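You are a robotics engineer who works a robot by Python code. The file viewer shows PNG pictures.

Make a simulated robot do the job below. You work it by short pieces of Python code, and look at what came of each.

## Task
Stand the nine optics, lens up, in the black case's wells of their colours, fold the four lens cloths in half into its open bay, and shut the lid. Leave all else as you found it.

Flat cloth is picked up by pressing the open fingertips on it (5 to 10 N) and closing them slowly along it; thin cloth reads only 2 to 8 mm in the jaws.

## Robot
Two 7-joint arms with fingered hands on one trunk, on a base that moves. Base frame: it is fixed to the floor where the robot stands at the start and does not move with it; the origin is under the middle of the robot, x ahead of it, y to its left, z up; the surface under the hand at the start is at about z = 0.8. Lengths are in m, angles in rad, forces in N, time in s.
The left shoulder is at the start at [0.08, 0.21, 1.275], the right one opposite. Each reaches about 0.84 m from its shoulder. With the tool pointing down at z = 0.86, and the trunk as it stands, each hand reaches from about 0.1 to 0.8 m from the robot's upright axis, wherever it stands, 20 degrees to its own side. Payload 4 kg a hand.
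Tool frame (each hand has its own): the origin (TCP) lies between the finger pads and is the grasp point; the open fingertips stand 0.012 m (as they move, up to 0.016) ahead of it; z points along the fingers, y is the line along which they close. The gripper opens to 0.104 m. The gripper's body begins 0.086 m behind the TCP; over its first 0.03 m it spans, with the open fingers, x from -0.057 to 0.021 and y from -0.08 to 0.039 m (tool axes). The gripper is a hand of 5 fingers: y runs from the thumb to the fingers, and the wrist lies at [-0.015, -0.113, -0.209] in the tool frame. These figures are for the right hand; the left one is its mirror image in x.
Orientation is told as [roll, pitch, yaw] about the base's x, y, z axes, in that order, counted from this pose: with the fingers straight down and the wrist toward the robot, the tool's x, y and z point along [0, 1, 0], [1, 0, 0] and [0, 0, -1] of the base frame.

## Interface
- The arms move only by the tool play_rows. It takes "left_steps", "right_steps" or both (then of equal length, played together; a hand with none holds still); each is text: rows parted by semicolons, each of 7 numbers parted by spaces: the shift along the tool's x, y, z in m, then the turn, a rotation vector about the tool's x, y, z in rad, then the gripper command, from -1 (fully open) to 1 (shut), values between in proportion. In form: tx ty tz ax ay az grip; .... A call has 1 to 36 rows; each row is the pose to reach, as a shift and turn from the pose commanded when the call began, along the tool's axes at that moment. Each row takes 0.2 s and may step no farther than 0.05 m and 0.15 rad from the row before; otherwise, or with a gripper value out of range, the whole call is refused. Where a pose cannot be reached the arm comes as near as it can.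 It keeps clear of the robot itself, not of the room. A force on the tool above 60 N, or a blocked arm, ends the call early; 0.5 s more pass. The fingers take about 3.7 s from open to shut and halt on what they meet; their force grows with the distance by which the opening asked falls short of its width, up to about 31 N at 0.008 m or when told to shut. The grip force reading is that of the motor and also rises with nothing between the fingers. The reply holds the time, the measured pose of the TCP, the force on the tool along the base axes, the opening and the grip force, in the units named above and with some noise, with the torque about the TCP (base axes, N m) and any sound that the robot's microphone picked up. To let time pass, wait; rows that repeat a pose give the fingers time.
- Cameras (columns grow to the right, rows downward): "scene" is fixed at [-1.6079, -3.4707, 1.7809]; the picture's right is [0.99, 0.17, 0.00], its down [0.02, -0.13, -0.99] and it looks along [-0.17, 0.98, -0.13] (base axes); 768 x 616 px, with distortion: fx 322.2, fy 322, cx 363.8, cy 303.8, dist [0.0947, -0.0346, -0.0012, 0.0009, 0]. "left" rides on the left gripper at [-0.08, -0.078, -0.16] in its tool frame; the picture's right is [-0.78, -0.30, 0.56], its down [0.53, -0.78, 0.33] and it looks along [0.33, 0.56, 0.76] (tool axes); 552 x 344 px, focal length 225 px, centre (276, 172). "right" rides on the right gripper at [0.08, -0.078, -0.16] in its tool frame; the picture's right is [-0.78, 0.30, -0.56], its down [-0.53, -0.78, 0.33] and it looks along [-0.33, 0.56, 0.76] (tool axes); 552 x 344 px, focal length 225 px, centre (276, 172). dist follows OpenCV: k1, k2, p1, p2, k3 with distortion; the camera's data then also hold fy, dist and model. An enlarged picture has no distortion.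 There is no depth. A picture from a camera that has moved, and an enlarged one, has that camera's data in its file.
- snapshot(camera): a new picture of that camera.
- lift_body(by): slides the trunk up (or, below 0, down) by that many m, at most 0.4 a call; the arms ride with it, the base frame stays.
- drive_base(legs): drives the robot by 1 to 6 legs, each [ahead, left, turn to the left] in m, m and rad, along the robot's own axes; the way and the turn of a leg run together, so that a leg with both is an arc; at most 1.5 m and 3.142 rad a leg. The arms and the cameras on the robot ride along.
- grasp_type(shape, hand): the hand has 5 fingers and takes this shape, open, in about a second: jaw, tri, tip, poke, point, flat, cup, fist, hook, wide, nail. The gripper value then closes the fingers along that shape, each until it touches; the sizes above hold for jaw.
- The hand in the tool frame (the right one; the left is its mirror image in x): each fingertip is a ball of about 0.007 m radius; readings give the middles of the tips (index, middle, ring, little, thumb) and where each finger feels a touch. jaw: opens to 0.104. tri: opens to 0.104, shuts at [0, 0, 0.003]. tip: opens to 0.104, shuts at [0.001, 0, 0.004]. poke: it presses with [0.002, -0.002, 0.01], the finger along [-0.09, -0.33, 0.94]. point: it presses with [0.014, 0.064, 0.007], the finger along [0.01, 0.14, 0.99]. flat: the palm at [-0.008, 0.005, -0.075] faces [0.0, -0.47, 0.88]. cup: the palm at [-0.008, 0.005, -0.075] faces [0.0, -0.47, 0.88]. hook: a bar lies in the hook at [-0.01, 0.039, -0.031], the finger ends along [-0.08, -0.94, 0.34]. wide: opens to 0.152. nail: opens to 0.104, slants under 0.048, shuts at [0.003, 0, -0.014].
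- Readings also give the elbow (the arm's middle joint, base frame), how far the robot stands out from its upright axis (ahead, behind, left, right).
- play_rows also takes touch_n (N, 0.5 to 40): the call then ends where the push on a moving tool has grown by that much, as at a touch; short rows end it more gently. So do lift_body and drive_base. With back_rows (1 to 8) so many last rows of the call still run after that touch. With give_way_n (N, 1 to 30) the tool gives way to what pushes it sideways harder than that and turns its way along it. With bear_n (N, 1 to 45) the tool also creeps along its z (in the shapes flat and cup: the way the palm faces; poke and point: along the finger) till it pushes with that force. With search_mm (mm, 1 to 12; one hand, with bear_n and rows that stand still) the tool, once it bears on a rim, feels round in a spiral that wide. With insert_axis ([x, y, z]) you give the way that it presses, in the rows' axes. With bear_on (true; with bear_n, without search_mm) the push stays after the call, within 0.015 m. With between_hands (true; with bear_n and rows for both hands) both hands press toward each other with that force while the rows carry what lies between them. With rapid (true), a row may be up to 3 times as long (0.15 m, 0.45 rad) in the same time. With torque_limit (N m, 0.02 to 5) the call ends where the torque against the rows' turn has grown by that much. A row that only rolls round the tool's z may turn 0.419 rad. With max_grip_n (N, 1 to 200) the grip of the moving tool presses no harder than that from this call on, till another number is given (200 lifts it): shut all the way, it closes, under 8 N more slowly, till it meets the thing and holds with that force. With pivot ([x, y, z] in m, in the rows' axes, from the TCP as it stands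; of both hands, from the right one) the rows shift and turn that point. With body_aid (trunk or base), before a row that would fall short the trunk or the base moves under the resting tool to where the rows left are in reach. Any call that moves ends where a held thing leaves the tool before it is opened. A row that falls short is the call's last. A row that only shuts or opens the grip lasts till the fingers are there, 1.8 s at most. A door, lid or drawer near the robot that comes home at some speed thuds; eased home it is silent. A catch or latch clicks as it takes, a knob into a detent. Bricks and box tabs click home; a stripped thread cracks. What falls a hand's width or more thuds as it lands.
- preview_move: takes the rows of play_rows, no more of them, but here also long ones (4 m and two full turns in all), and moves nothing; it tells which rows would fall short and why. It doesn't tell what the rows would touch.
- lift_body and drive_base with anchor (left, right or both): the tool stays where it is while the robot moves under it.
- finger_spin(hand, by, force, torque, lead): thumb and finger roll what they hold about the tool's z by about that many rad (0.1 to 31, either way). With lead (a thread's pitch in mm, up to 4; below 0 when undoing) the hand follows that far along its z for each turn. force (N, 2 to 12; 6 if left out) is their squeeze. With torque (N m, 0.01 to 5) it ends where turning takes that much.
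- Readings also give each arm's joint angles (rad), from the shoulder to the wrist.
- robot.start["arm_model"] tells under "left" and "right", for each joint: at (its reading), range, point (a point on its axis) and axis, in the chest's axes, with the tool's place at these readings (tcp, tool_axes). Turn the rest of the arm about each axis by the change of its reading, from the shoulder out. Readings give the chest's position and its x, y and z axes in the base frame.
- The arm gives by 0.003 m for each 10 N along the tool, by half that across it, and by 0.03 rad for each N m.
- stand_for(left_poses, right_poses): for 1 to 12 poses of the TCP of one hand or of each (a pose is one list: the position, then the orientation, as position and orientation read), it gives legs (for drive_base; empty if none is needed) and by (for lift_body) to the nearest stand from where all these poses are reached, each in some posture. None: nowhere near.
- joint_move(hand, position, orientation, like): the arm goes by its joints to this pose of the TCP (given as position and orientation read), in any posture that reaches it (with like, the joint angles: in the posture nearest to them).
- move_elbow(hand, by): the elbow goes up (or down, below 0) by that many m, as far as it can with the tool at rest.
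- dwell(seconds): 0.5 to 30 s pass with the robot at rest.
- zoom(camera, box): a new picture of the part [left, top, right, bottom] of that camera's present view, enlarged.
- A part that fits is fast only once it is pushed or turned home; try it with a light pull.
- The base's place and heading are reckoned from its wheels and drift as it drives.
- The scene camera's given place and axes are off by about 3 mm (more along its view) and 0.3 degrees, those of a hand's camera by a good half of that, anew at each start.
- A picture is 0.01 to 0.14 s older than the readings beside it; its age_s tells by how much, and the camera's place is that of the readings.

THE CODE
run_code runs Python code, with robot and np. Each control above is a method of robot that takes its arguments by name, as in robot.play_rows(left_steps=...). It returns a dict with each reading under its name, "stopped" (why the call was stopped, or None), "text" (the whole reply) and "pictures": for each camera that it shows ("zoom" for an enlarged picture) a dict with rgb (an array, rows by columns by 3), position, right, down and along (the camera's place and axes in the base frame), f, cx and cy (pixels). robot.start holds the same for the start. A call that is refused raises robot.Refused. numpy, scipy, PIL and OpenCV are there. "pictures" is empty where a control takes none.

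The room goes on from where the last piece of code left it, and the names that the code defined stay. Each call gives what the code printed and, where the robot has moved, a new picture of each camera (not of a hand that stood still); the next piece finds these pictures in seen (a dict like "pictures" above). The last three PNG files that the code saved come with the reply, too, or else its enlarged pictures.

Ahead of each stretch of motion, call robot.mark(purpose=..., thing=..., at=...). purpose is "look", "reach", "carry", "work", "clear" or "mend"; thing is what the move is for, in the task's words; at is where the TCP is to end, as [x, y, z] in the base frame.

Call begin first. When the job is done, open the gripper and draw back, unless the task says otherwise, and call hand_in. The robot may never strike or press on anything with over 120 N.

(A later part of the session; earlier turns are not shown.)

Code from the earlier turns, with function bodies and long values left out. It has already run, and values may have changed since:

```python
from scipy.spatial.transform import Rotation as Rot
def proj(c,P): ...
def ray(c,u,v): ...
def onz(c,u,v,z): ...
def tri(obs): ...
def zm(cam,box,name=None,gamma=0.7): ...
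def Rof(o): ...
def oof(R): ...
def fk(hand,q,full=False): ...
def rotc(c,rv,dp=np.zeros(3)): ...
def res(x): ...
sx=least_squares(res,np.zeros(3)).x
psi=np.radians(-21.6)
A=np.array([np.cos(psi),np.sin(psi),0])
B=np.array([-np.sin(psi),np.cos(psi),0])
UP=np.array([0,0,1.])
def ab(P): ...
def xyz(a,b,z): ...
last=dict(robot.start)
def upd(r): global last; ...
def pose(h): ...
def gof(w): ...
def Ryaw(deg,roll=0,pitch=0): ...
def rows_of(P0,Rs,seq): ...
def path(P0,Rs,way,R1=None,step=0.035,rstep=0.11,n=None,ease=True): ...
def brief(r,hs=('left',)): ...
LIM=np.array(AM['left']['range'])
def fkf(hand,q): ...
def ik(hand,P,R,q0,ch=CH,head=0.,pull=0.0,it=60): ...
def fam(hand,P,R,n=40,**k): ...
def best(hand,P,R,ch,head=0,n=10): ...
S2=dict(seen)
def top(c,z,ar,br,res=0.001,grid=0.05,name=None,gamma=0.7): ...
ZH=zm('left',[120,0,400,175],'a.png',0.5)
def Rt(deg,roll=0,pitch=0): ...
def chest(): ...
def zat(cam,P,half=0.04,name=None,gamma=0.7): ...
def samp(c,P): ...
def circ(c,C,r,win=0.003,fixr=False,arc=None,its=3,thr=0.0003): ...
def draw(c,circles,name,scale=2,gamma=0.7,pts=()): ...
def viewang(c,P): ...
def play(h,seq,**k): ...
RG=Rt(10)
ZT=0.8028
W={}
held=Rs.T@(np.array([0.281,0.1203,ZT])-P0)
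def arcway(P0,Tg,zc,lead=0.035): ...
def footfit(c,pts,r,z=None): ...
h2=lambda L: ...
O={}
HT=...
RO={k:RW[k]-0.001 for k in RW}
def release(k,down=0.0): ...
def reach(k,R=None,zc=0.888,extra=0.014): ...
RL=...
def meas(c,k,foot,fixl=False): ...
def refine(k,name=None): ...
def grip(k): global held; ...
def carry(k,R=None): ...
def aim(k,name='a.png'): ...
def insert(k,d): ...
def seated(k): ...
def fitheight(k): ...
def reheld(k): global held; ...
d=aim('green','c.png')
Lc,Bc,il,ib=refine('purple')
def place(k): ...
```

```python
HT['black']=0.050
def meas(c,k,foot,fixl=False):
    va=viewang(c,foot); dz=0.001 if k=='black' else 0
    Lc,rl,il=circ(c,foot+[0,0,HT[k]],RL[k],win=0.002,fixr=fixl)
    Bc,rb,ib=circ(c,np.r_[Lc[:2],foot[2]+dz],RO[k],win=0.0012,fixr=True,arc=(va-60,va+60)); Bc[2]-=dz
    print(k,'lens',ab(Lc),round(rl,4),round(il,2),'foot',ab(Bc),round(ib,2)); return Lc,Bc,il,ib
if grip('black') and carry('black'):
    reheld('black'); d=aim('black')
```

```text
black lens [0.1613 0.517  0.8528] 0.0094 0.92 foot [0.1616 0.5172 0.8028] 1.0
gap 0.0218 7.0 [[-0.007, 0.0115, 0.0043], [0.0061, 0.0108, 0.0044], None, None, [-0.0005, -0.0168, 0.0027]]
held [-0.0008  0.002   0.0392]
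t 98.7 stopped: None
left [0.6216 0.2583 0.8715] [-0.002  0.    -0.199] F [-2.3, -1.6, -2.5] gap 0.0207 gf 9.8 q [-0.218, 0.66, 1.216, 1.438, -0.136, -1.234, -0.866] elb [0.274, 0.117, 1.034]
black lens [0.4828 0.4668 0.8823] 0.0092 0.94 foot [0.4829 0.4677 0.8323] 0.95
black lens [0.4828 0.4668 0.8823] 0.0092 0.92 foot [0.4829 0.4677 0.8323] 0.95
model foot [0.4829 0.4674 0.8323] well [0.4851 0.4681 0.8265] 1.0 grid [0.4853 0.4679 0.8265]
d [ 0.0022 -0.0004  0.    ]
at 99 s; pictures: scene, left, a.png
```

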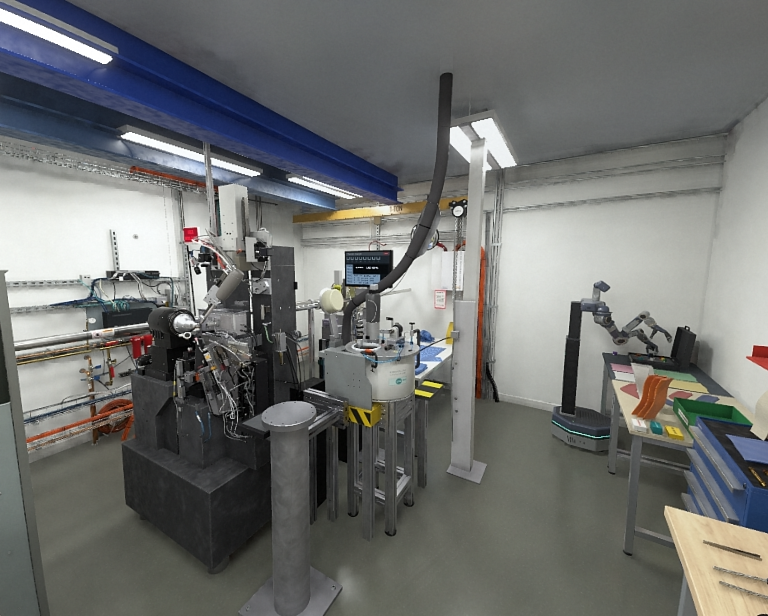

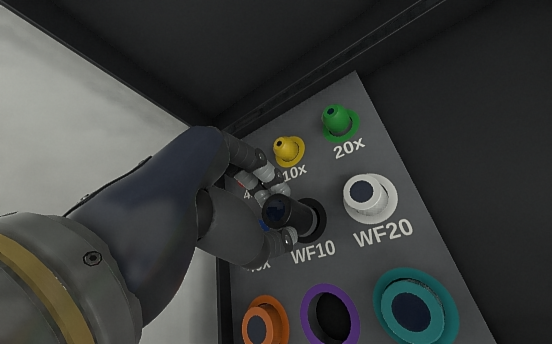

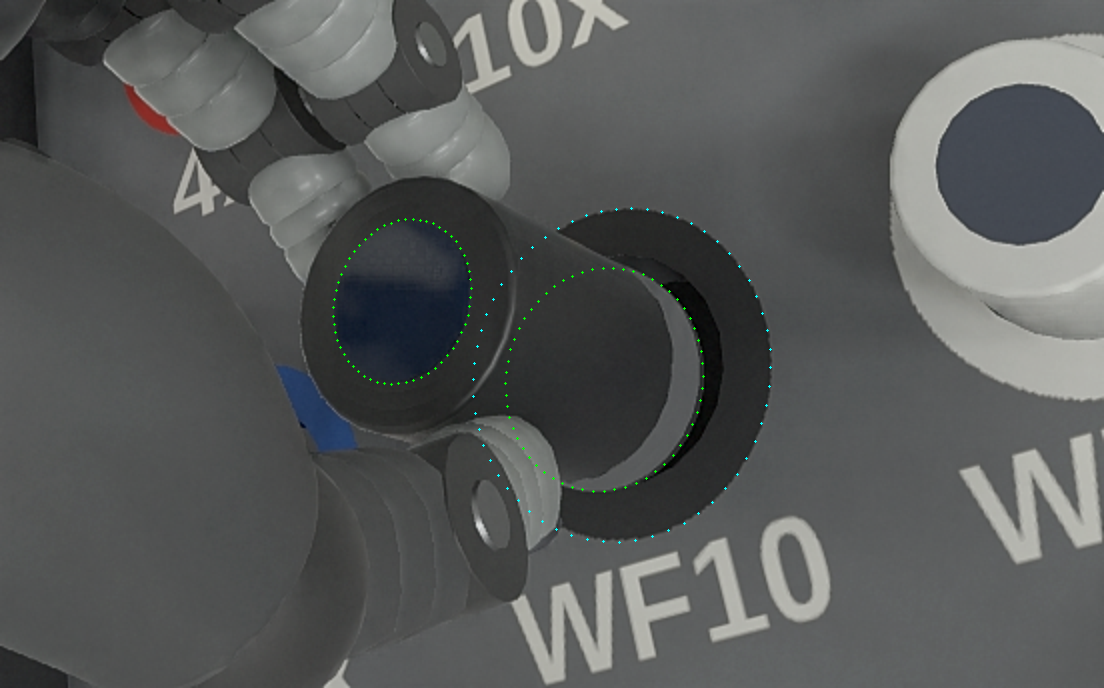

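```python
if insert('black',d):
    release('black')
    if seated('black'):
        if reach('purple',extra=0.015): refine('purple','b.png')
```

```text
t 100.3 stopped: None
left [0.6242 0.2579 0.8497] [-0.002 -0.004 -0.199] F [0.1, 1.0, 2.2] gap 0.0211 gf 10.3 q [-0.208, 0.637, 1.222, 1.375, -0.108, -1.166, -0.874] elb [0.27, 0.121, 1.03]
foot z 0.8105 lens vs hand [-0.0004 -0.0003] lens vs well [-0.0001 -0.0003] 0.92 [[-0.0077, 0.0112, 0.0043], [0.0067, 0.0102, 0.0042], None, None, [-0.0002, -0.0173, 0.0023]]
black seated: lens off [0.0009 0.0006] 0.95
t 105.2 stopped: None
left [0.4033 0.4303 0.8277] [ 0.    -0.002 -0.199] F [-0.6, 1.1, 1.3] gap 0.0495 gf 0.2 q [0.002, 0.255, 1.585, 1.689, 0.386, -1.578, -1.395] elb [0.2, 0.186, 0.985]
err [-0.      0.0007 -0.0003]
purple lens [0.2203 0.5498 0.8348] 0.0112 1.0 foot [0.2202 0.5497 0.8028] 0.95
at 105 s; pictures: scene, left, a.png, b.png
```

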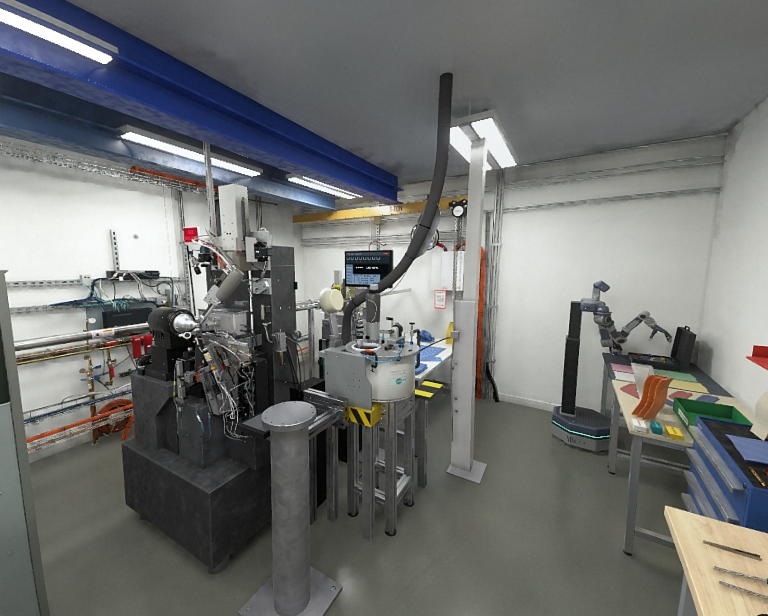

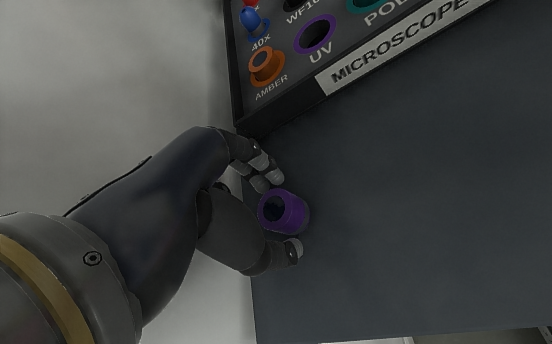

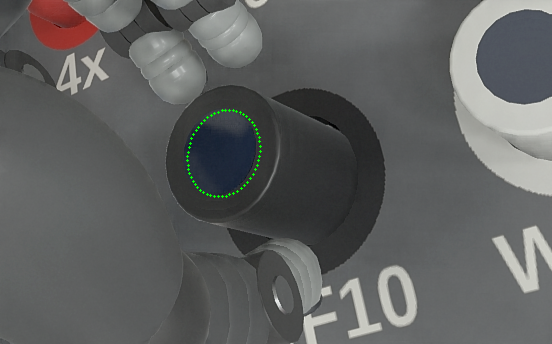

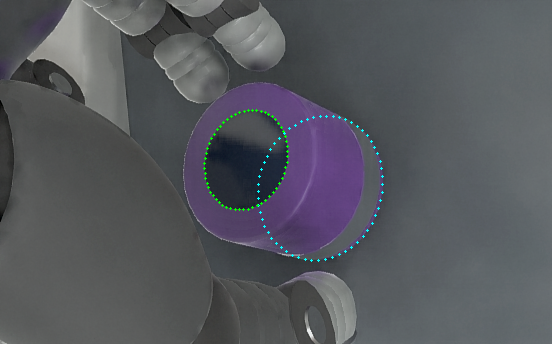

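```python
print(place('purple'))
ZB=zm('scene',[622,335,692,391],'b.png')
```

```text
purple lens [0.2203 0.5498 0.8348] 0.0112 1.0 foot [0.2202 0.5497 0.8028] 0.97
gap 0.0293 6.5 [[-0.0069, 0.016, 0.0042], [0.0063, 0.0156, 0.0047], None, None, [-0.0013, -0.0179, 0.0033]]
held [0.0004 0.0039 0.025 ]
t 109.2 stopped: None
left [0.5399 0.2868 0.8569] [-0.002  0.    -0.208] F [1.6, 1.4, -0.3] gap 0.0285 gf 9.7 q [-0.41, 0.436, 1.428, 1.681, 0.073, -1.326, -0.925] elb [0.21, 0.131, 1.002]
purple lens [0.4002 0.466  0.8639] 0.0112 1.0 foot [0.4003 0.4657 0.8319] 0.9
purple lens [0.4002 0.466  0.8639] 0.0112 1.0 foot [0.4003 0.4657 0.8319] 0.87
model foot [0.4003 0.4658 0.8319] well [0.4004 0.4679 0.8265] 0.93 grid [0.4004 0.4679 0.8265]
d [0.0008 0.002  0.    ]
t 110.6 stopped: None
left [0.5406 0.2891 0.837 ] [ 0.     0.    -0.208] F [-1.3, -0.2, -0.9] gap 0.0261 gf 10.4 q [-0.419, 0.408, 1.443, 1.627, 0.105, -1.267, -0.939] elb [0.204, 0.135, 0.998]
foot z 0.812 lens vs hand [-0.0006 -0.0005] lens vs well [-0.0007 -0.    ] 0.99 [[-0.006, 0.017, 0.0038], [0.0057, 0.0162, 0.0039], None, None, [-0.0012, -0.0176, 0.0033]]
purple seated: lens off [-0.0009 -0.0004] 1.0
True
at 112 s; pictures: scene, left, c.png, a.png, b.png
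```

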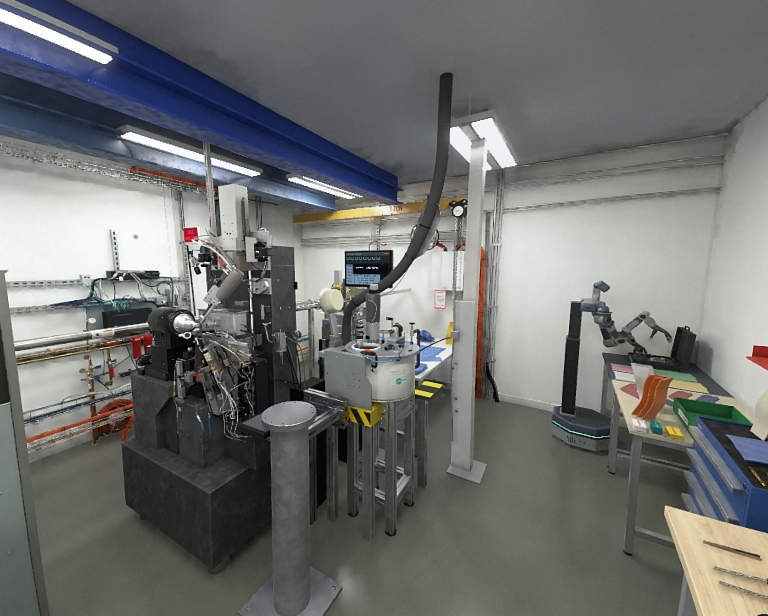

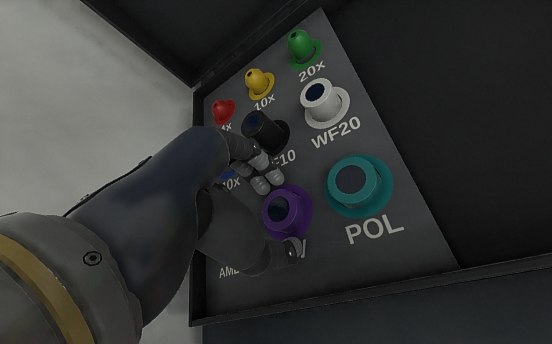

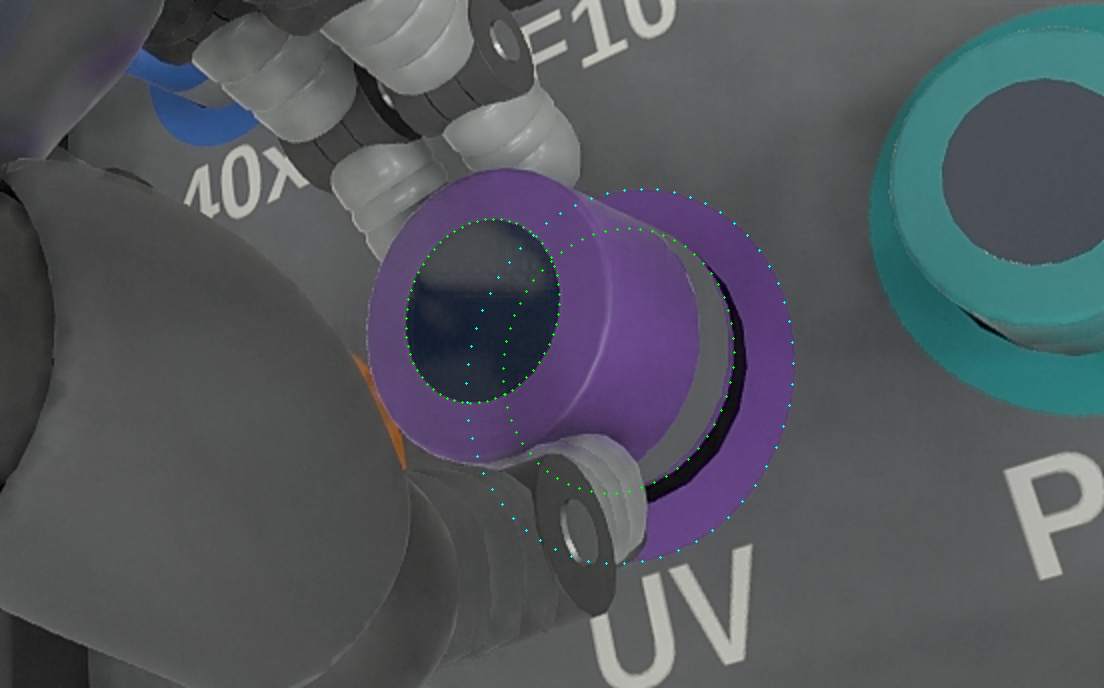

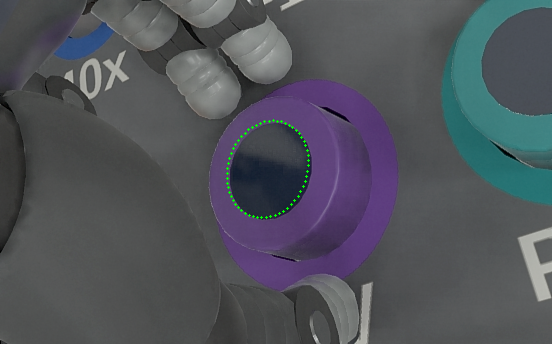

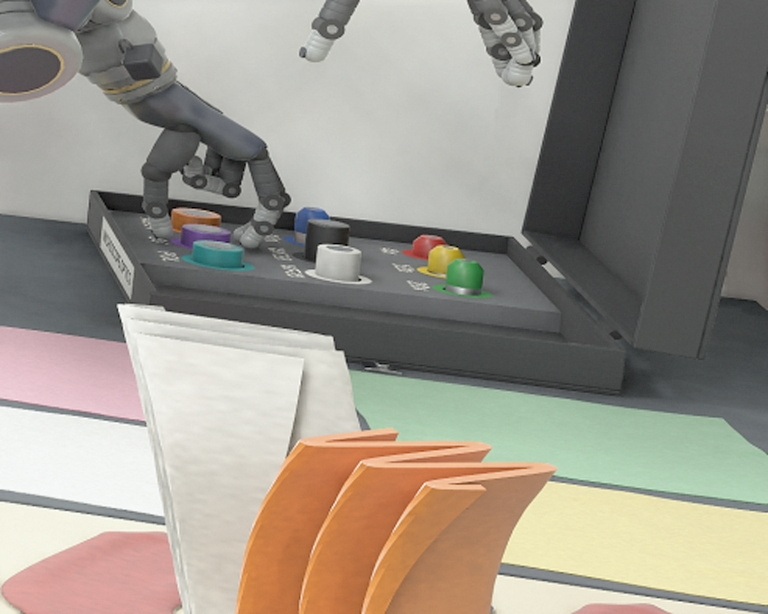

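```python
SL=robot.snapshot(camera='left')['pictures']['left']
top(SL,0.836,(0.28,0.70),(0.12,0.62),res=0.0006,name='a.png',gamma=0.45)
top(ZH,0.836,(0.28,0.70),(0.12,0.62),res=0.0006,gamma=0.45)
top(S2['left'],0.836,(0.28,0.70),(0.12,0.62),res=0.0006,name='b.png',gamma=0.45)
Zn=rotc(zm('scene',[600,345,700,425],'c.png'),sx)
ZBc=rotc(ZB,sx)
def onb(c,u,v,b):
    d=ray(c,u,v); t=(b-c['position']@B)/(d@B); return ab(c['position']+t*d)
for nm,uv in {'rear top right':(625,346),'rear bot right':(622,391),'lid inner low':(634,346),'lid outer low':(700,357)}.items(): print(nm,onb(ZBc,*uv,0.183))
```

```text
rear top right [0.6358 0.183  0.8451]
rear bot right [0.6373 0.183  0.8069]
lid inner low [0.6413 0.183  0.8461]
lid outer low [0.6821 0.183  0.8436]
at 112 s; pictures: a.png, b.png, c.png
```

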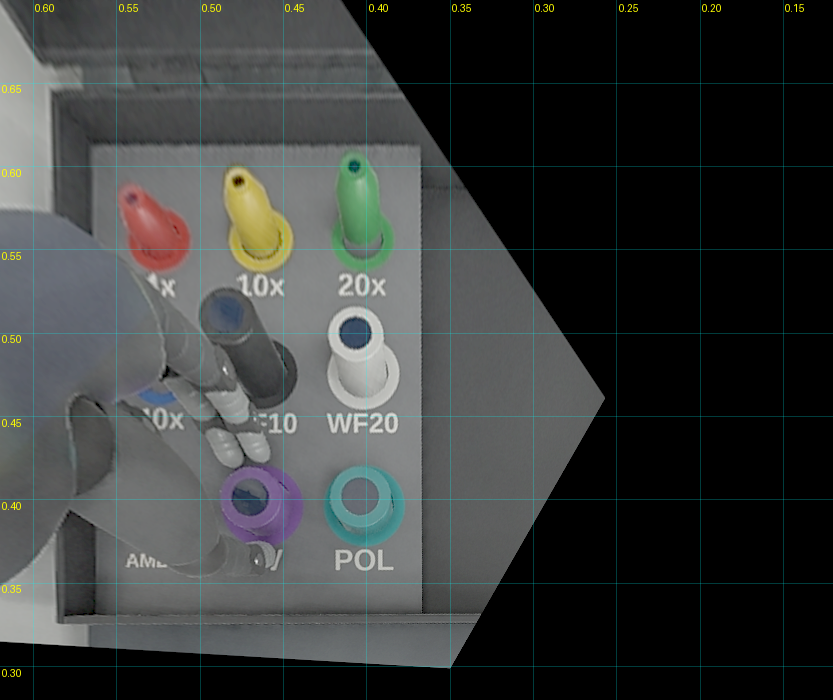

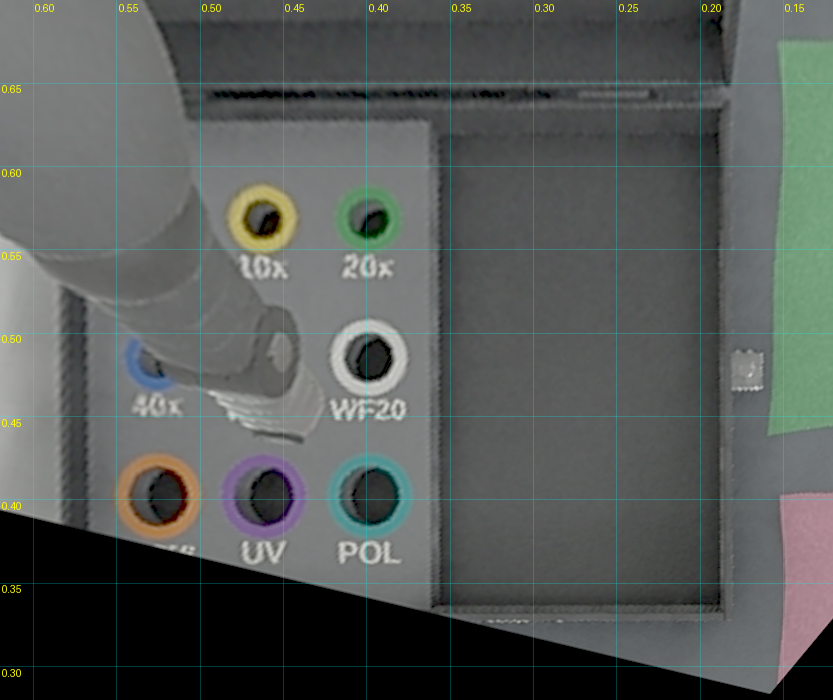

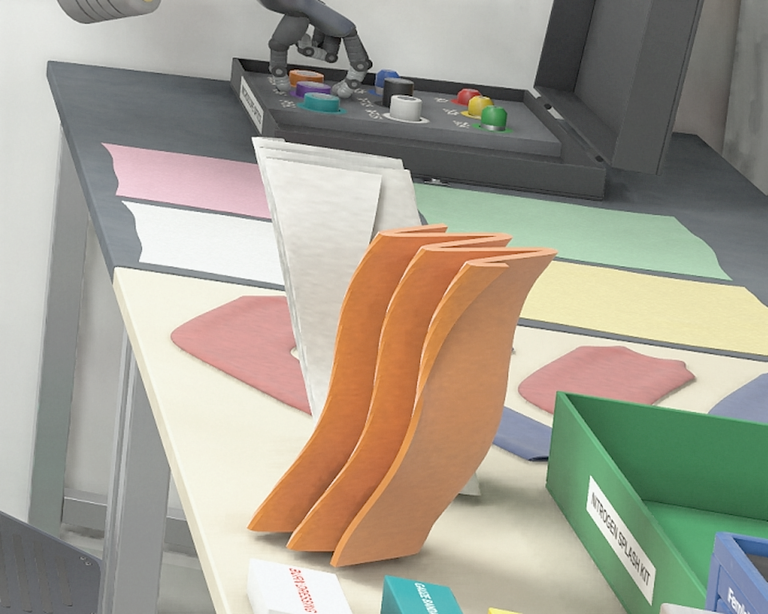

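```python
def follow(hand,q,poses,ch,hd,sub=3):
    Rh=Rot.from_euler('z',hd).as_matrix(); out=[]
    p,R,_,_=fkf(hand,q); Pp=Rh@p+ch; Rp=Rh@R
    for P,R in poses:
        n=max(1,int(np.ceil(max(np.linalg.norm(P-Pp)/0.015,Rot.from_matrix(R@Rp.T).magnitude()/0.06))))
        rv=Rot.from_matrix(R@Rp.T).as_rotvec()
        for i in range(1,n+1):
            q,e,pts=ik(hand,Pp+(P-Pp)*i/n,Rot.from_rotvec(rv*i/n).as_matrix()@Rp,q,ch=ch,head=hd,it=12)
        out.append((q,e,pts)); Pp,Rp=P,R
    return out
ch,hd=chest()
for q0,Pa,Pb,q1,zc in[([0.002,0.255,1.585,1.689,0.386,-1.578,-1.395],[0.4033,0.4303,0.8277],[0.5399,0.2868,0.8569],[-0.41,0.436,1.428,1.681,0.073,-1.326,-0.925],0.897),
   ([0.073,0.675,1.072,1.216,-0.063,-1.176,-0.967],[0.6441,0.3163,0.8435],[0.3464,0.3511,0.8326],[-0.648,0.508,2.416,1.974,0.323,-1.63,-1.641],0.888),
   ([0.014,0.724,0.876,1.007,-0.157,-0.986,-0.663],[0.6994,0.2246,0.8357],[0.3721,0.2797,0.8377],[-0.202,-0.679,0.635,2.066,0.518,-0.862,-0.227],0.888),
   ([-0.276,-0.768,-0.182,2.145,-0.588,-0.885,0.813],[0.2798,0.1194,0.8278],[0.5695,0.345,0.8593],[0.054,0.461,1.056,1.511,0.124,-1.353,-0.97],0.905)]:
    Pa=np.array(Pa);Pb=np.array(Pb)
    o=follow('left',np.array(q0),[(P,RG) for P in arcway(Pa,Pb,zc)],ch,hd); print(np.round(o[-1][0],2),q1,o[-1][2][3])
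for hand,P,yaw in[('left',(0.35,0.022,0.82),-90),('right',(0.195,0.022,0.82),90),('left',(0.557,0.31,0.83),-90),('right',(0.40,0.31,0.83),90),('left',(0.35,-0.25,0.82),-90),('right',(0.195,-0.25,0.82),90)]:
    print(hand,P)
    F=fam(hand,xyz(*P),Rt(yaw),n=50,ch=ch-[0,0,0.05],head=hd); shown=[]
    for q,el,mg in F:
        if mg>0.15 and all(np.abs(q-s).max()>0.45 for s in shown): shown.append(q); print('  ',np.round(q,2),np.round(ab(el),2),round(mg,2))
```

```text
[-0.41  0.44  1.43  1.67  0.06 -1.32 -0.92] [-0.41, 0.436, 1.428, 1.681, 0.073, -1.326, -0.925] [0.2108 0.1303 1.0029]
[-0.01 -0.65  0.82  1.97  0.85 -0.97 -0.69] [-0.648, 0.508, 2.416, 1.974, 0.323, -1.63, -1.641] [-0.0467  0.2929  1.0441]
[-0.22 -0.68  0.64  2.06  0.51 -0.86 -0.22] [-0.202, -0.679, 0.635, 2.066, 0.518, -0.862, -0.227] [-0.0361  0.3361  1.0511]
[ 0.04  0.48  1.09  1.49  0.1  -1.35 -0.98] [0.054, 0.461, 1.056, 1.511, 0.124, -1.353, -0.97] [0.2547 0.1734 1.0056]
left (0.35, 0.022, 0.82)
   [ 0.48  0.55 -1.24  1.55  0.98 -1.26 -0.81] [0.17 0.35 0.97] 0.75
   [ 0.09  0.33 -0.61  1.55  0.74 -1.47 -0.99] [0.12 0.29 0.94] 0.54
   [-0.27  0.29 -0.14  1.55  0.63 -1.54 -1.08] [0.11 0.25 0.93] 0.47
   [-1.19  1.3   2.03  1.55  2.42  1.48  0.93] [ 0.13 -0.01  1.15] 0.44
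   [ 0.36  1.39 -2.13  1.55 -1.35  0.42  2.53] [0.31 0.39 1.18] 0.44
   [ 0.    0.31 -0.49  1.55 -2.43  1.49  2.13] [0.12 0.28 0.93] 0.43
   [-0.84  0.33  0.58  1.55  0.44 -1.63 -1.23] [0.09 0.2  0.94] 0.38
   [-1.17  0.47  1.08  1.55  0.23 -1.69 -1.41] [0.07 0.14 0.95] 0.31
   [ 0.22  1.58 -2.36  1.55  2.38 -0.22 -0.97] [0.33 0.35 1.24] 0.21
   [-0.97  1.59  2.38  1.55 -1.04 -1.2  -2.45] [0.2  0.01 1.25] 0.19
right (0.195, 0.022, 0.82)
   [-0.9  -0.34  0.42  2.09  0.69 -1.44 -1.02] [-0.04 -0.24  0.95] 0.48
   [-0.11 -0.31 -0.19  2.09  0.56 -1.59 -1.22] [-0.07 -0.17  0.94] 0.42
   [-0.59 -0.31  0.19  2.09 -2.5   1.5   2.04] [-0.05 -0.21  0.94] 0.36
   [ 1.17  0.87 -2.25  2.09  0.92 -0.88 -0.47] [ 0.12 -0.38  1.04] 0.32
   [ 1.27  0.78 -2.25  2.09 -2.24  0.97  2.59] [ 0.09 -0.37  1.02] 0.32
   [-1.61 -0.58  0.84  2.09 -2.3   1.17  2.41] [ 0.03 -0.33  0.98] 0.26
   [ 0.83 -0.53 -0.81  2.09  0.27 -1.76 -1.61] [-0.08 -0.04  0.97] 0.25
left (0.557, 0.31, 0.83)
   [ 0.46  1.18 -1.22  0.35  1.76 -1.44 -1.82] [0.28 0.41 1.11] 0.31
   [ 0.11  1.18  1.24  0.35 -0.56 -1.62 -2.08] [0.32 0.28 1.11] 0.31
   [ 0.37  1.09 -0.46  0.35  1.04 -1.56 -1.84] [0.28 0.37 1.07] 0.31
   [ 0.27  1.07  0.1   0.35  0.53 -1.63 -1.9 ] [0.29 0.33 1.06] 0.31
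   [0.13 1.32 2.06 0.35 1.76 1.51 0.98] [0.33 0.29 1.16] 0.31
   [ 0.34  1.08 -0.31  0.35 -2.24  1.58  1.29] [0.28 0.36 1.07] 0.31
   [ 0.45  1.16 -1.12  0.35 -1.48  1.46  1.33] [0.28 0.4  1.1 ] 0.31
   [ 0.43  1.34 -2.2   0.34 -0.38  1.32  1.22] [0.3  0.41 1.17] 0.31
right (0.4, 0.31, 0.83)
   [-0.8   0.85  0.13  0.74  0.42 -1.18 -0.95] [0.19 0.   1.01] 0.71
   [-0.61  0.87 -0.37  0.74  0.74 -1.1  -0.82] [ 0.22 -0.03  1.02] 0.7
   [-0.36  1.17 -1.51  0.74  1.64 -0.76 -0.65] [ 0.31 -0.08  1.11] 0.7
   [-1.1   1.02  1.08  0.74 -0.24 -1.21 -1.27] [0.14 0.08 1.06] 0.7
   [-0.43  0.99 -0.98  0.74  1.17 -0.95 -0.7 ] [ 0.27 -0.07  1.05] 0.7
   [-1.13  1.28  1.8   0.74 -0.84 -1.07 -1.52] [0.14 0.12 1.14] 0.7
   [-0.39  1.34 -1.95  0.74  2.16 -0.6  -0.74] [ 0.32 -0.06  1.16] 0.62
   [-0.44  0.98 -0.93  0.74 -2.01  0.97  2.44] [ 0.27 -0.06  1.05] 0.56
left (0.35, -0.25, 0.82)
   [-0.62  0.98 -0.88  0.67  1.04 -0.89 -0.59] [0.25 0.14 1.05] 0.63
   [-1.23  1.08  1.24  0.67 -0.4  -1.06 -1.19] [0.11 0.02 1.08] 0.63
   [-1.    0.89  0.3   0.67  0.26 -1.08 -0.89] [0.16 0.08 1.02] 0.63
   [-0.79  0.89 -0.29  0.67  0.63 -1.02 -0.72] [0.2  0.11 1.02] 0.63
   [-0.54  1.17 -1.53  0.67  1.6  -0.69 -0.52] [0.29 0.14 1.11] 0.63
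   [-0.7   0.92 -0.58  0.67 -2.31  0.96  2.49] [0.22 0.13 1.03] 0.51
   [-1.19  1.38  2.15  0.67 -1.17 -0.85 -1.46] [ 0.13 -0.01  1.18] 0.42
   [-0.59  1.02 -1.04  0.67 -1.97  0.85  2.58] [0.26 0.14 1.06] 0.42
   [-1.14  1.44  2.36  0.66  1.77  0.77  1.65] [ 0.15 -0.01  1.2 ] 0.2
right (0.195, -0.25, 0.82)
   [ 0.12  1.52  2.35  1.83  1.57  1.43 -0.38] [ 0.34 -0.18  1.22] 0.22
   [ 1.7   1.48 -2.31  1.83 -1.08  0.9   1.31] [-0.02 -0.45  1.21] 0.16
at 112 s; pictures: none, as the robot has not moved
```

```python
import time
CC={'green':(0.563,0.026),'pink':(0.275,0.022),'yellow':(0.564,-0.246),'white':(0.274,-0.25)}
ABAY=0.482
def Rc(hand,tb=0.,ta=0.,dy=0.):
    "hands facing each other; tb tilts the fingers toward +b, ta toward +a (degrees)"
    return Rot.from_rotvec(np.radians(tb)*A).as_matrix()@Rot.from_rotvec(-np.radians(ta)*B).as_matrix()@Rt((-90 if hand=='left' else 90)+dy)
print(ab(Rc('left',10,0)[:,2]),ab(Rc('left',0,10)[:,2]))
def segd(p0,p1,q0,q1):
    t=np.linspace(0,1,9)[:,None]; X=p0+(p1-p0)*t; Y=q0+(q1-q0)*t
    return np.linalg.norm(X[:,None]-Y[None],axis=2).min()
def wristpos(hand,P,R): return P+R@np.array([0.015 if hand=='left' else -0.015,-0.113,-0.209])
def reachtab(a0,b0,th,dz,ta):
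    out={}
    for hand,s,da in(('left',1,-0.08),('right',-1,0.07)):
        sh=xyz(a0+0.08*np.cos(th)-s*0.21*np.sin(th),b0+0.08*np.sin(th)+s*0.21*np.cos(th),1.273+dz)
        for k,(a,b) in list(CC.items())+[('bay',(ABAY,0.31))]:
            P=xyz(a+da,b,0.812); R=Rc(hand,0,ta if hand=='right' else 0)
            out[hand[0]+k]=round(float(np.linalg.norm(wristpos(hand,P,R)-sh)),3)
    return out
# true wrist centre (joints 5 and 6) in the tool frame
p,R,pts,_=fkf('left',np.array(last['left_joint angles'])); print(R.T@(pts[5]-p),R.T@(pts[6]-p))
for cfg in[(0.06,0.06,0,-0.06,0),(0.06,0.06,0,-0.06,8),(0.06,0.06,0.1,-0.06,8),(0.07,0.04,0.1,-0.08,8)]: print(cfg,reachtab(*cfg))
```

```text
[ 0.      0.1736 -0.9848] [ 0.1736 -0.     -0.9848]
[ 0.015  -0.1135 -0.2092] [ 0.015  -0.0713 -0.1533]
(0.06, 0.06, 0, -0.06, 0) {'lgreen': 0.427, 'lpink': 0.245, 'lyellow': 0.573, 'lwhite': 0.455, 'lbay': 0.37, 'rgreen': 0.547, 'rpink': 0.298, 'ryellow': 0.583, 'rwhite': 0.361, 'rbay': 0.583}
(0.06, 0.06, 0, -0.06, 8) {'lgreen': 0.427, 'lpink': 0.245, 'lyellow': 0.573, 'lwhite': 0.455, 'lbay': 0.37, 'rgreen': 0.52, 'rpink': 0.277, 'ryellow': 0.557, 'rwhite': 0.344, 'rbay': 0.562}
(0.06, 0.06, 0.1, -0.06, 8) {'lgreen': 0.447, 'lpink': 0.256, 'lyellow': 0.591, 'lwhite': 0.465, 'lbay': 0.384, 'rgreen': 0.5, 'rpink': 0.261, 'ryellow': 0.543, 'rwhite': 0.339, 'rbay': 0.542}
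(0.07, 0.04, 0.1, -0.08, 8) {'lgreen': 0.424, 'lpink': 0.226, 'lyellow': 0.565, 'lwhite': 0.437, 'lbay': 0.375, 'rgreen': 0.486, 'rpink': 0.245, 'ryellow': 0.52, 'rwhite': 0.309, 'rbay': 0.541}
at 112 s; pictures: none, as the robot has not moved
```

```python
DA={'left':-0.08,'right':0.07}
def cyc(k,hand,ta=0):
    a,b=CC[k]; da=DA[hand]; R=Rc(hand,0,ta if hand=='right' else 0)
    return [(xyz(a+da,b,z),R) for z in(0.88,0.812,0.955)]+[(xyz(ABAY+da,min(b+0.1,0.1),0.955),R),(xyz(ABAY+da,0.22,0.95),R),(xyz(ABAY+da,0.31,0.82),R),(xyz(ABAY+da,0.31,0.90),R),(xyz(ABAY+da,0.10,0.90),R)]
def swivels(hand,P,R,ch,hd):
    F=fam(hand,P,R,n=70,ch=ch,head=hd); shown=[]
    for q,el,mg in F:
        if mg>0.15 and q[5]<0 and abs(q[4])<2 and all(np.abs(q-s).max()>0.35 for s in shown): shown.append(q)
    return shown
def evalseq(hand,q,order,ch,hd,ta=0):
    poses=sum([cyc(k,hand,ta) for k in order],[]); o=follow(hand,q,poses,ch,hd)
    mg=[np.min(np.minimum(q-LIM[:,0],LIM[:,1]-q)) for q,e,p in o]
    return o,max(e for q,e,p in o),min(mg),int(np.argmin(mg)),min(p[3][2] for q,e,p in o)
t0=time.time(); order=['pink','green','white','yellow']; SIM={}
chc=xyz(0.06,0.06,1.213)
for hand in('left','right'):
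    P,R=cyc(order[0],hand)[0]
    for q in swivels(hand,P,R,chc,psi):
        o,e,mg,i,ez=evalseq(hand,q,order,chc,psi); SIM[hand,tuple(np.round(q,2))]=o
        print(hand,np.round(q,2),'elb',np.round(ab(o[0][2][3]),2),'err %.3f margin %.2f at %d, elbow low %.3f'%(e,mg,i,ez))
print(time.time()-t0)
```

```text
left [ 0.14  1.37 -2.23  2.34  0.35 -0.88  1.09] elb [0.43 0.33 1.17] err 0.032 margin 0.02 at 3, elbow low 1.117
left [ 0.68  0.7  -2.17  2.34  0.45 -1.21  0.23] elb [0.28 0.41 0.99] err 0.001 margin 0.02 at 22, elbow low 0.930
left [ 0.42  1.   -2.14  2.34  0.45 -1.06  0.58] elb [0.37 0.39 1.06] err 0.000 margin 0.10 at 2, elbow low 0.995
left [-1.3  -0.29  0.19  2.34  0.32 -1.46 -0.37] elb [0.11 0.37 0.93] err 0.015 margin 0.02 at 3, elbow low 0.913
left [-0.85 -0.29 -0.18  2.34  0.27 -1.5  -0.5 ] elb [0.07 0.35 0.93] err 0.008 margin 0.02 at 3, elbow low 0.913
left [-0.16 -0.41 -0.73  2.34  0.17 -1.55 -0.75] elb [0.01 0.3  0.94] err 0.003 margin 0.02 at 4, elbow low 0.913
left [ 0.2  -0.61 -0.94  2.34  0.06 -1.59 -1.01] elb [-0.04  0.25  0.97] err 0.259 margin 0.02 at 3, elbow low 0.936
left [ 0.55 -0.97 -1.    2.34 -0.12 -1.57 -1.44] elb [-0.09  0.15  1.05] err 0.259 margin 0.02 at 3, elbow low 0.990
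right [ 1.02  0.9  -1.82  2.11  1.17 -1.14 -0.49] elb [ 0.25 -0.36  1.03] err 0.000 margin 0.05 at 17, elbow low 1.016
right [ 0.73  1.55 -2.14  2.11  1.39 -0.46 -0.22] elb [ 0.35 -0.36  1.22] err 0.000 margin 0.17 at 18, elbow low 1.115
right [ 1.16  0.25 -1.55  2.11  0.84 -1.7  -0.84] elb [ 0.15 -0.23  0.92] err 0.003 margin 0.02 at 16, elbow low 0.923
8.112773895263672
at 112 s; pictures: none, as the robot has not moved
```

```python
def cyc(k,hand,ta=0):
    a,b=CC[k]; da=DA[hand]; R=Rc(hand,0,ta if hand=='right' else 0)
    am=a+0.45*(ABAY-a) if a<0.4 else a-0.03
    return [(xyz(a+da,b,z),R) for z in(0.88,0.812)]+[(xyz(am+da,b,0.95),R),(xyz(ABAY+da,min(b+0.1,0.1),0.955),R),(xyz(ABAY+da,0.22,0.95),R),(xyz(ABAY+da,0.31,0.82),R),(xyz(ABAY+da,0.31,0.90),R),(xyz(ABAY+da-(0.0 if k=='green' else 0.07),0.10,0.90),R)]
order=['green','yellow','pink','white']; SIM={}
for hand in('left','right'):
    P,R=cyc(order[0],hand)[0]
    for q in swivels(hand,P,R,chc,psi):
        o,e,mg,i,ez=evalseq(hand,q,order,chc,psi); SIM[hand,tuple(np.round(q,2))]=o
        if e<0.02: print(hand,np.round(q,2),'elb',np.round(ab(o[0][2][3]),2),'err %.3f margin %.2f at %d, elbow low %.3f'%(e,mg,i,ez))
```

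```text
left [ 0.36  0.75 -1.1   1.54  1.12 -1.37 -0.72] elb [0.32 0.36 0.99] err 0.003 margin 0.02 at 16, elbow low 0.917
left [ 0.39  1.51 -1.97  1.54  1.95 -0.61 -0.69] elb [0.41 0.4  1.2 ] err 0.000 margin 0.20 at 17, elbow low 1.006
left [ 0.17  0.59 -0.74  1.54  0.92 -1.54 -0.83] elb [0.29 0.31 0.96] err 0.003 margin 0.02 at 4, elbow low 0.917
left [-0.12  0.5  -0.31  1.54  0.74 -1.67 -0.94] elb [0.27 0.26 0.94] err 0.013 margin 0.02 at 3, elbow low 0.917
right [ 0.31  1.23 -1.4   0.85  1.8  -1.18 -1.19] elb [ 0.4  -0.25  1.11] err 0.000 margin 0.15 at 24, elbow low 1.080
right [ 0.25  1.09 -1.04  0.85  1.47 -1.33 -1.18] elb [ 0.39 -0.23  1.07] err 0.001 margin 0.02 at 25, elbow low 0.972
right [ 0.08  0.95 -0.5   0.85  1.02 -1.53 -1.25] elb [ 0.37 -0.18  1.02] err 0.003 margin 0.02 at 11, elbow low 0.913
at 112 s; pictures: none, as the robot has not moved
```

```python
qL=ik('left',*cyc('green','left')[0],[0.4,1.45,-1.9,1.54,1.9,-0.67,-0.69],ch=chc,head=psi)[0]
qR=ik('right',*cyc('green','right')[0],[0.33,1.35,-1.7,0.85,2.05,-1.05,-1.2],ch=chc,head=psi)[0]
oL=evalseq('left',qL,order,chc,psi); oR=evalseq('right',qR,order,chc,psi); print(oL[1:],oR[1:])
PL=sum([cyc(k,'left') for k in order],[]);PR=sum([cyc(k,'right') for k in order],[])
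for i,((ql,_,pl),(qr,_,pr)) in enumerate(zip(oL[0],oR[0])):
    sl=[(pl[1],pl[3]),(pl[3],pl[5]),(pl[5],pl[6])]; sr=[(pr[1],pr[3]),(pr[3],pr[5]),(pr[5],pr[6])]
    print(i,np.round(ql,1),np.round(ab(pl[3]),2),np.round(qr,1),np.round(ab(pr[3]),2),round(min(segd(*s,*t) for s in sl for t in sr),2))
ch,hd=chest(); Rh=Rot.from_euler('z',hd).as_matrix()
for hand,q1 in(('right',qR),('left',qL)):
    q0=np.array(last[hand+'_joint angles'])
    if hand=='left': q0=ik('left',xyz(0.39,0.42,0.93),RG,q0,ch=ch,head=hd)[0]
    print(hand,q0)
    for u in np.linspace(0,1,9):
        p,R,pts,_=fkf(hand,q0+(q1-q0)*u); print(np.round(ab(Rh@p+ch),2),np.round(R[:,2],2),np.round(ab(Rh@pts[3]+ch),2),np.round(ab(Rh@pts[5]+ch),2))
```

```text
(np.float64(2.0744416408445824e-05), np.float64(0.20343329162087453), 17, np.float64(0.9885419167021648)) (np.float64(5.1739980133648106e-05), np.float64(0.23827264259193104), 24, np.float64(1.1130050315358966))
0 [ 0.4  1.5 -1.9  1.5  1.9 -0.7 -0.7] [0.4  0.41 1.19] [ 0.3  1.3 -1.7  0.9  2.1 -1.1 -1.2] [ 0.41 -0.26  1.15] 0.21
1 [ 0.4  1.3 -2.   1.4  1.8 -0.6 -0.8] [0.4  0.4  1.15] [ 0.3  1.2 -1.7  0.7  2.1 -1.  -1.4] [ 0.41 -0.24  1.11] 0.21
2 [ 0.5  1.6 -1.8  1.7  1.9 -0.7 -0.5] [0.4  0.42 1.24] [ 0.4  1.5 -1.7  1.1  2.1 -1.1 -1. ] [ 0.4  -0.29  1.19] 0.21
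3 [ 0.8  1.7 -1.9  2.   1.9 -0.7 -0.5] [0.34 0.49 1.25] [ 0.3  1.5 -1.7  1.3  2.  -0.9 -0.8] [ 0.41 -0.27  1.21] 0.21
4 [ 1.2  1.6 -1.8  2.   2.1 -0.9 -1. ] [0.23 0.56 1.23] [-0.   1.5 -1.7  1.   2.  -0.9 -0.7] [ 0.44 -0.16  1.2 ] 0.21
5 [ 1.4  1.3 -2.1  1.7  2.  -0.9 -1.5] [0.18 0.56 1.15] [-0.5  1.3 -1.6  0.4  2.1 -0.8 -1. ] [ 0.4  -0.04  1.12] 0.21
6 [ 1.4  1.5 -1.9  1.8  2.1 -1.  -1.4] [0.17 0.57 1.2 ] [-0.4  1.4 -1.7  0.6  2.  -0.9 -0.8] [ 0.42 -0.06  1.17] 0.21
7 [ 0.7  1.6 -2.   1.9  1.7 -0.6 -0.6] [0.35 0.48 1.22] [ 0.3  1.4 -1.8  1.2  2.  -0.9 -0.8] [ 0.41 -0.26  1.17] 0.21
8 [-0.5  1.4 -1.7  0.7  1.9 -0.8 -0.6] [0.4  0.14 1.16] [ 0.7  1.4 -1.6  0.5  2.2 -1.5 -1.8] [ 0.36 -0.35  1.15] 0.2
9 [-0.6  1.2 -1.6  0.5  1.9 -0.7 -0.8] [0.38 0.13 1.12] [ 0.6  1.2 -1.6  0.3  2.2 -1.4 -1.9] [ 0.37 -0.32  1.12] 0.19
10 [-0.4  1.5 -1.7  0.9  1.8 -0.8 -0.3] [0.42 0.16 1.21] [ 0.8  1.5 -1.6  0.9  2.2 -1.5 -1.6] [ 0.32 -0.39  1.19] 0.21
11 [-0.1  1.7 -1.8  1.5  1.7 -0.7 -0. ] [0.44 0.26 1.25] [ 0.9  1.5 -1.7  1.3  2.1 -1.2 -1.3] [ 0.3  -0.4   1.19] 0.21
12 [ 1.2  1.6 -1.8  2.   2.  -0.9 -1. ] [0.23 0.56 1.22] [-0.   1.5 -1.7  1.   2.  -0.9 -0.7] [ 0.44 -0.16  1.2 ] 0.21
13 [ 1.4  1.3 -2.1  1.7  2.  -1.  -1.5] [0.18 0.56 1.15] [-0.5  1.3 -1.6  0.4  2.1 -0.8 -1. ] [ 0.4  -0.03  1.12] 0.21
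14 [ 1.4  1.5 -1.9  1.8  2.1 -1.1 -1.4] [0.17 0.57 1.19] [-0.4  1.4 -1.7  0.6  2.  -0.9 -0.8] [ 0.42 -0.06  1.17] 0.21
15 [ 0.8  1.5 -2.   2.2  1.4 -0.6 -0.2] [0.33 0.5  1.2 ] [ 0.4  1.5 -1.9  1.6  1.9 -0.7 -0.6] [ 0.4  -0.29  1.2 ] 0.21
16 [ 0.5  0.9 -2.1  2.3  0.5 -1.1  0.5] [0.35 0.4  1.05] [ 0.7  1.6 -2.2  2.1  1.4 -0.4 -0.2] [ 0.36 -0.35  1.23] 0.21
17 [ 0.6  0.9 -2.4  2.2  0.3 -0.9  0.5] [0.34 0.41 1.04] [ 0.7  1.4 -2.3  2.   1.2 -0.4 -0.2] [ 0.36 -0.35  1.18] 0.21
18 [ 0.5  1.4 -1.7  2.3  1.1 -0.9  0.3] [0.39 0.42 1.15] [ 0.7  1.7 -1.9  1.9  2.  -0.7 -0.7] [ 0.35 -0.36  1.26] 0.21
19 [ 0.8  1.4 -1.7  2.   1.7 -0.9 -0.5] [0.33 0.5  1.17] [ 0.3  1.6 -1.8  1.3  2.1 -0.9 -0.8] [ 0.41 -0.27  1.22] 0.21
20 [ 1.2  1.4 -1.7  2.   1.9 -1.1 -0.9] [0.21 0.56 1.16] [-0.   1.6 -1.8  1.   2.1 -0.8 -0.7] [ 0.44 -0.16  1.22] 0.21
21 [ 1.4  1.2 -1.9  1.7  1.8 -1.1 -1.4] [0.16 0.55 1.11] [-0.5  1.3 -1.7  0.4  2.2 -0.8 -1. ] [ 0.4  -0.03  1.13] 0.21
22 [ 1.4  1.3 -1.8  1.8  1.9 -1.2 -1.3] [0.15 0.56 1.15] [-0.4  1.4 -1.8  0.6  2.1 -0.8 -0.8] [ 0.42 -0.06  1.18] 0.21
23 [ 0.9  1.2 -1.9  2.2  1.3 -0.9 -0.3] [0.29 0.51 1.12] [ 0.4  1.6 -2.   1.6  2.  -0.6 -0.7] [ 0.41 -0.28  1.22] 0.21
24 [-0.7  1.  -1.4  1.4  0.7 -1.1  0.5] [0.35 0.13 1.06] [ 1.6  1.6 -2.1  1.8  2.2 -1.1 -1.7] [ 0.1  -0.45  1.22] 0.14
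25 [-0.7  0.9 -1.5  1.3  0.6 -0.9  0.5] [0.34 0.13 1.03] [ 1.6  1.4 -2.2  1.7  2.1 -1.  -1.7] [ 0.12 -0.45  1.18] 0.21
26 [-0.5  1.2 -1.3  1.4  1.  -1.1  0.3] [0.39 0.15 1.1 ] [ 1.4  1.6 -1.8  1.6  2.3 -1.2 -1.6] [ 0.18 -0.45  1.24] 0.18
27 [-0.1  1.2 -1.3  1.5  1.2 -1.2 -0.1] [0.41 0.25 1.09] [ 0.9  1.6 -1.8  1.3  2.3 -1.2 -1.4] [ 0.31 -0.4   1.23] 0.21
28 [ 1.2  1.  -1.4  2.   1.6 -1.5 -0.9] [0.2  0.51 1.04] [-0.1  1.6 -1.9  1.   2.2 -0.8 -0.8] [ 0.44 -0.15  1.24] 0.21
29 [ 1.5  0.8 -1.7  1.7  1.5 -1.5 -1.4] [0.12 0.49 1.01] [-0.5  1.3 -1.8  0.4  2.3 -0.8 -1. ] [ 0.4  -0.03  1.13] 0.21
30 [ 1.5  1.  -1.5  1.8  1.6 -1.6 -1.2] [0.14 0.51 1.04] [-0.4  1.5 -1.9  0.6  2.2 -0.8 -0.8] [ 0.42 -0.05  1.19] 0.21
31 [ 1.1  0.7 -1.7  2.2  1.1 -1.4 -0.5] [0.21 0.45 0.99] [ 0.3  1.6 -2.   1.6  2.1 -0.6 -0.7] [ 0.41 -0.27  1.24] 0.21
right [-0.843  0.934  0.766  2.007 -0.691 -1.895 -0.414]
[ 0.43 -0.08  1.12] [ 0.  0. -1.] [0.18 0.03 1.09] [ 0.32 -0.09  1.32]
[ 0.49 -0.    1.19] [ 0.31 -0.04 -0.95] [0.22 0.01 1.1 ] [ 0.34 -0.06  1.36]
[0.51 0.09 1.24] [ 0.52  0.   -0.86] [ 0.25 -0.02  1.11] [ 0.35 -0.01  1.39]
[0.51 0.16 1.25] [ 0.6   0.08 -0.8 ] [ 0.28 -0.05  1.12] [0.37 0.03 1.39]
[0.49 0.21 1.2 ] [ 0.57  0.13 -0.81] [ 0.3  -0.09  1.13] [0.39 0.07 1.37]
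[0.48 0.21 1.14] [ 0.45  0.12 -0.88] [ 0.31 -0.13  1.15] [0.43 0.08 1.33]
[0.49 0.18 1.06] [ 0.29  0.07 -0.96] [ 0.32 -0.18  1.17] [0.47 0.06 1.27]
[0.5  0.12 0.99] [ 0.12  0.02 -0.99] [ 0.32 -0.22  1.19] [0.52 0.01 1.21]
[0.54 0.02 0.94] [ 0. -0. -1.] [ 0.31 -0.26  1.21] [ 0.55 -0.09  1.15]
left [-0.5592  0.467   1.3893  1.9287 -0.0367 -1.5142 -0.7597]
[0.39 0.42 0.93] [-0. -0. -1.] [0.14 0.18 1.01] [0.28 0.42 1.14]
[0.52 0.33 1.05] [ 0.4  -0.05 -0.92] [0.18 0.19 1.02] [0.34 0.37 1.2 ]
[0.57 0.21 1.19] [ 0.66 -0.21 -0.72] [0.21 0.2  1.04] [0.37 0.31 1.27]
[0.56 0.08 1.3 ] [ 0.73 -0.4  -0.55] [0.25 0.22 1.06] [0.38 0.24 1.33]
[ 0.5  -0.03  1.33] [ 0.66 -0.56 -0.51] [0.28 0.25 1.09] [0.37 0.17 1.36]
[ 0.43 -0.11  1.28] [ 0.51 -0.6  -0.61] [0.3  0.29 1.12] [0.37 0.11 1.35]
[ 0.39 -0.13  1.18] [ 0.35 -0.5  -0.79] [0.31 0.33 1.16] [0.37 0.07 1.31]
[ 0.38 -0.09  1.06] [ 0.19 -0.27 -0.94] [0.31 0.37 1.21] [0.38 0.08 1.23]
[0.39 0.02 0.94] [-0. -0. -1.] [0.31 0.4  1.25] [0.4  0.14 1.15]
at 112 s; pictures: none, as the robot has not moved
```

```python
def fkw(hand,q,ch=None,hd=None):
    if ch is None: ch,hd=chest()
    Rh=Rot.from_euler('z',hd).as_matrix(); p,R,pts,_=fkf(hand,q); return Rh@p+ch,Rh@R,(Rh@pts.T).T+ch
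def swv(hand,q):
    p,R,pts,_=fkf(hand,q); s,e,w=pts[1],pts[3],pts[5]; u=(w-s)/np.linalg.norm(w-s)
    dn=-UP+u*(u@UP); dn/=np.linalg.norm(dn); out=np.cross(u,dn)*(1 if hand=='left' else -1)
    return np.degrees(np.arctan2((e-s)@out,(e-s)@dn))
for hand,q1 in(('right',qR),('left',qL)):
    q0=np.array(last[hand+'_joint angles']); P1,R1,_=fkw(hand,q1); P0,Rs=pose(hand)
    way=[P1] if hand=='right' else [P0+[0,0,0.06],xyz(0.39,0.38,0.93),P1]
    o=follow(hand,q0,path(P0,Rs,way,R1,step=0.05,rstep=0.15),ch,hd)
    print(hand,'target swivel',swv(hand,q1),'start',swv(hand,q0))
    for q,e,p in o[::2]+o[-1:]: print(np.round(q,2),round(e,3),np.round(ab(p[3]),2),round(swv(hand,q)))
```

```text
right target swivel 89.42466101306653 start -34.43522484627294
[-0.84  0.92  0.79  1.98 -0.63 -1.88 -0.46] 0.0 [0.18 0.03 1.08] -35
[-0.8   0.87  0.86  1.89 -0.39 -1.84 -0.65] 0.0 [0.18 0.02 1.07] -36
[-0.74  0.85  0.89  1.74 -0.21 -1.82 -0.86] 0.0 [0.19 0.01 1.07] -36
[-0.66  0.86  0.88  1.54 -0.08 -1.81 -1.09] 0.0 [ 0.2  -0.01  1.07] -36
[-0.56  0.9   0.84  1.28 -0.   -1.79 -1.32] 0.0 [ 0.22 -0.02  1.08] -36
[-0.45  0.97  0.77  0.95  0.03 -1.75 -1.55] 0.0 [ 0.25 -0.04  1.1 ] -36
[-0.42  1.    0.75  0.85  0.03 -1.74 -1.6 ] 0.0 [ 0.26 -0.04  1.1 ] -36
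left target swivel 100.48930444658494 start -29.383885655468813
[-0.33  0.45  1.37  1.65  0.1  -1.37 -1.  ] 0.0 [0.15 0.21 1.  ] -30
[-0.25  0.51  1.23  1.78  0.11 -1.7  -1.16] 0.0 [0.17 0.21 1.01] -31
[-0.47  0.43  1.21  1.88  0.21 -1.81 -1.17] 0.0 [0.14 0.2  1.  ] -26
[-0.67  0.38  1.16  1.91  0.27 -1.85 -1.16] 0.0 [0.11 0.19 0.99] -22
[-0.81  0.41  1.04  1.86  0.28 -1.87 -1.19] 0.0 [0.11 0.18 1.  ] -22
[-0.88  0.51  0.91  1.71  0.25 -1.88 -1.25] 0.0 [0.12 0.15 1.01] -24
[-0.9   0.61  0.8   1.54  0.22 -1.87 -1.32] 0.0 [0.13 0.13 1.02] -26
[-0.9   0.61  0.8   1.54  0.22 -1.87 -1.32] 0.0 [0.13 0.13 1.02] -26
at 112 s; pictures: none, as the robot has not moved
```

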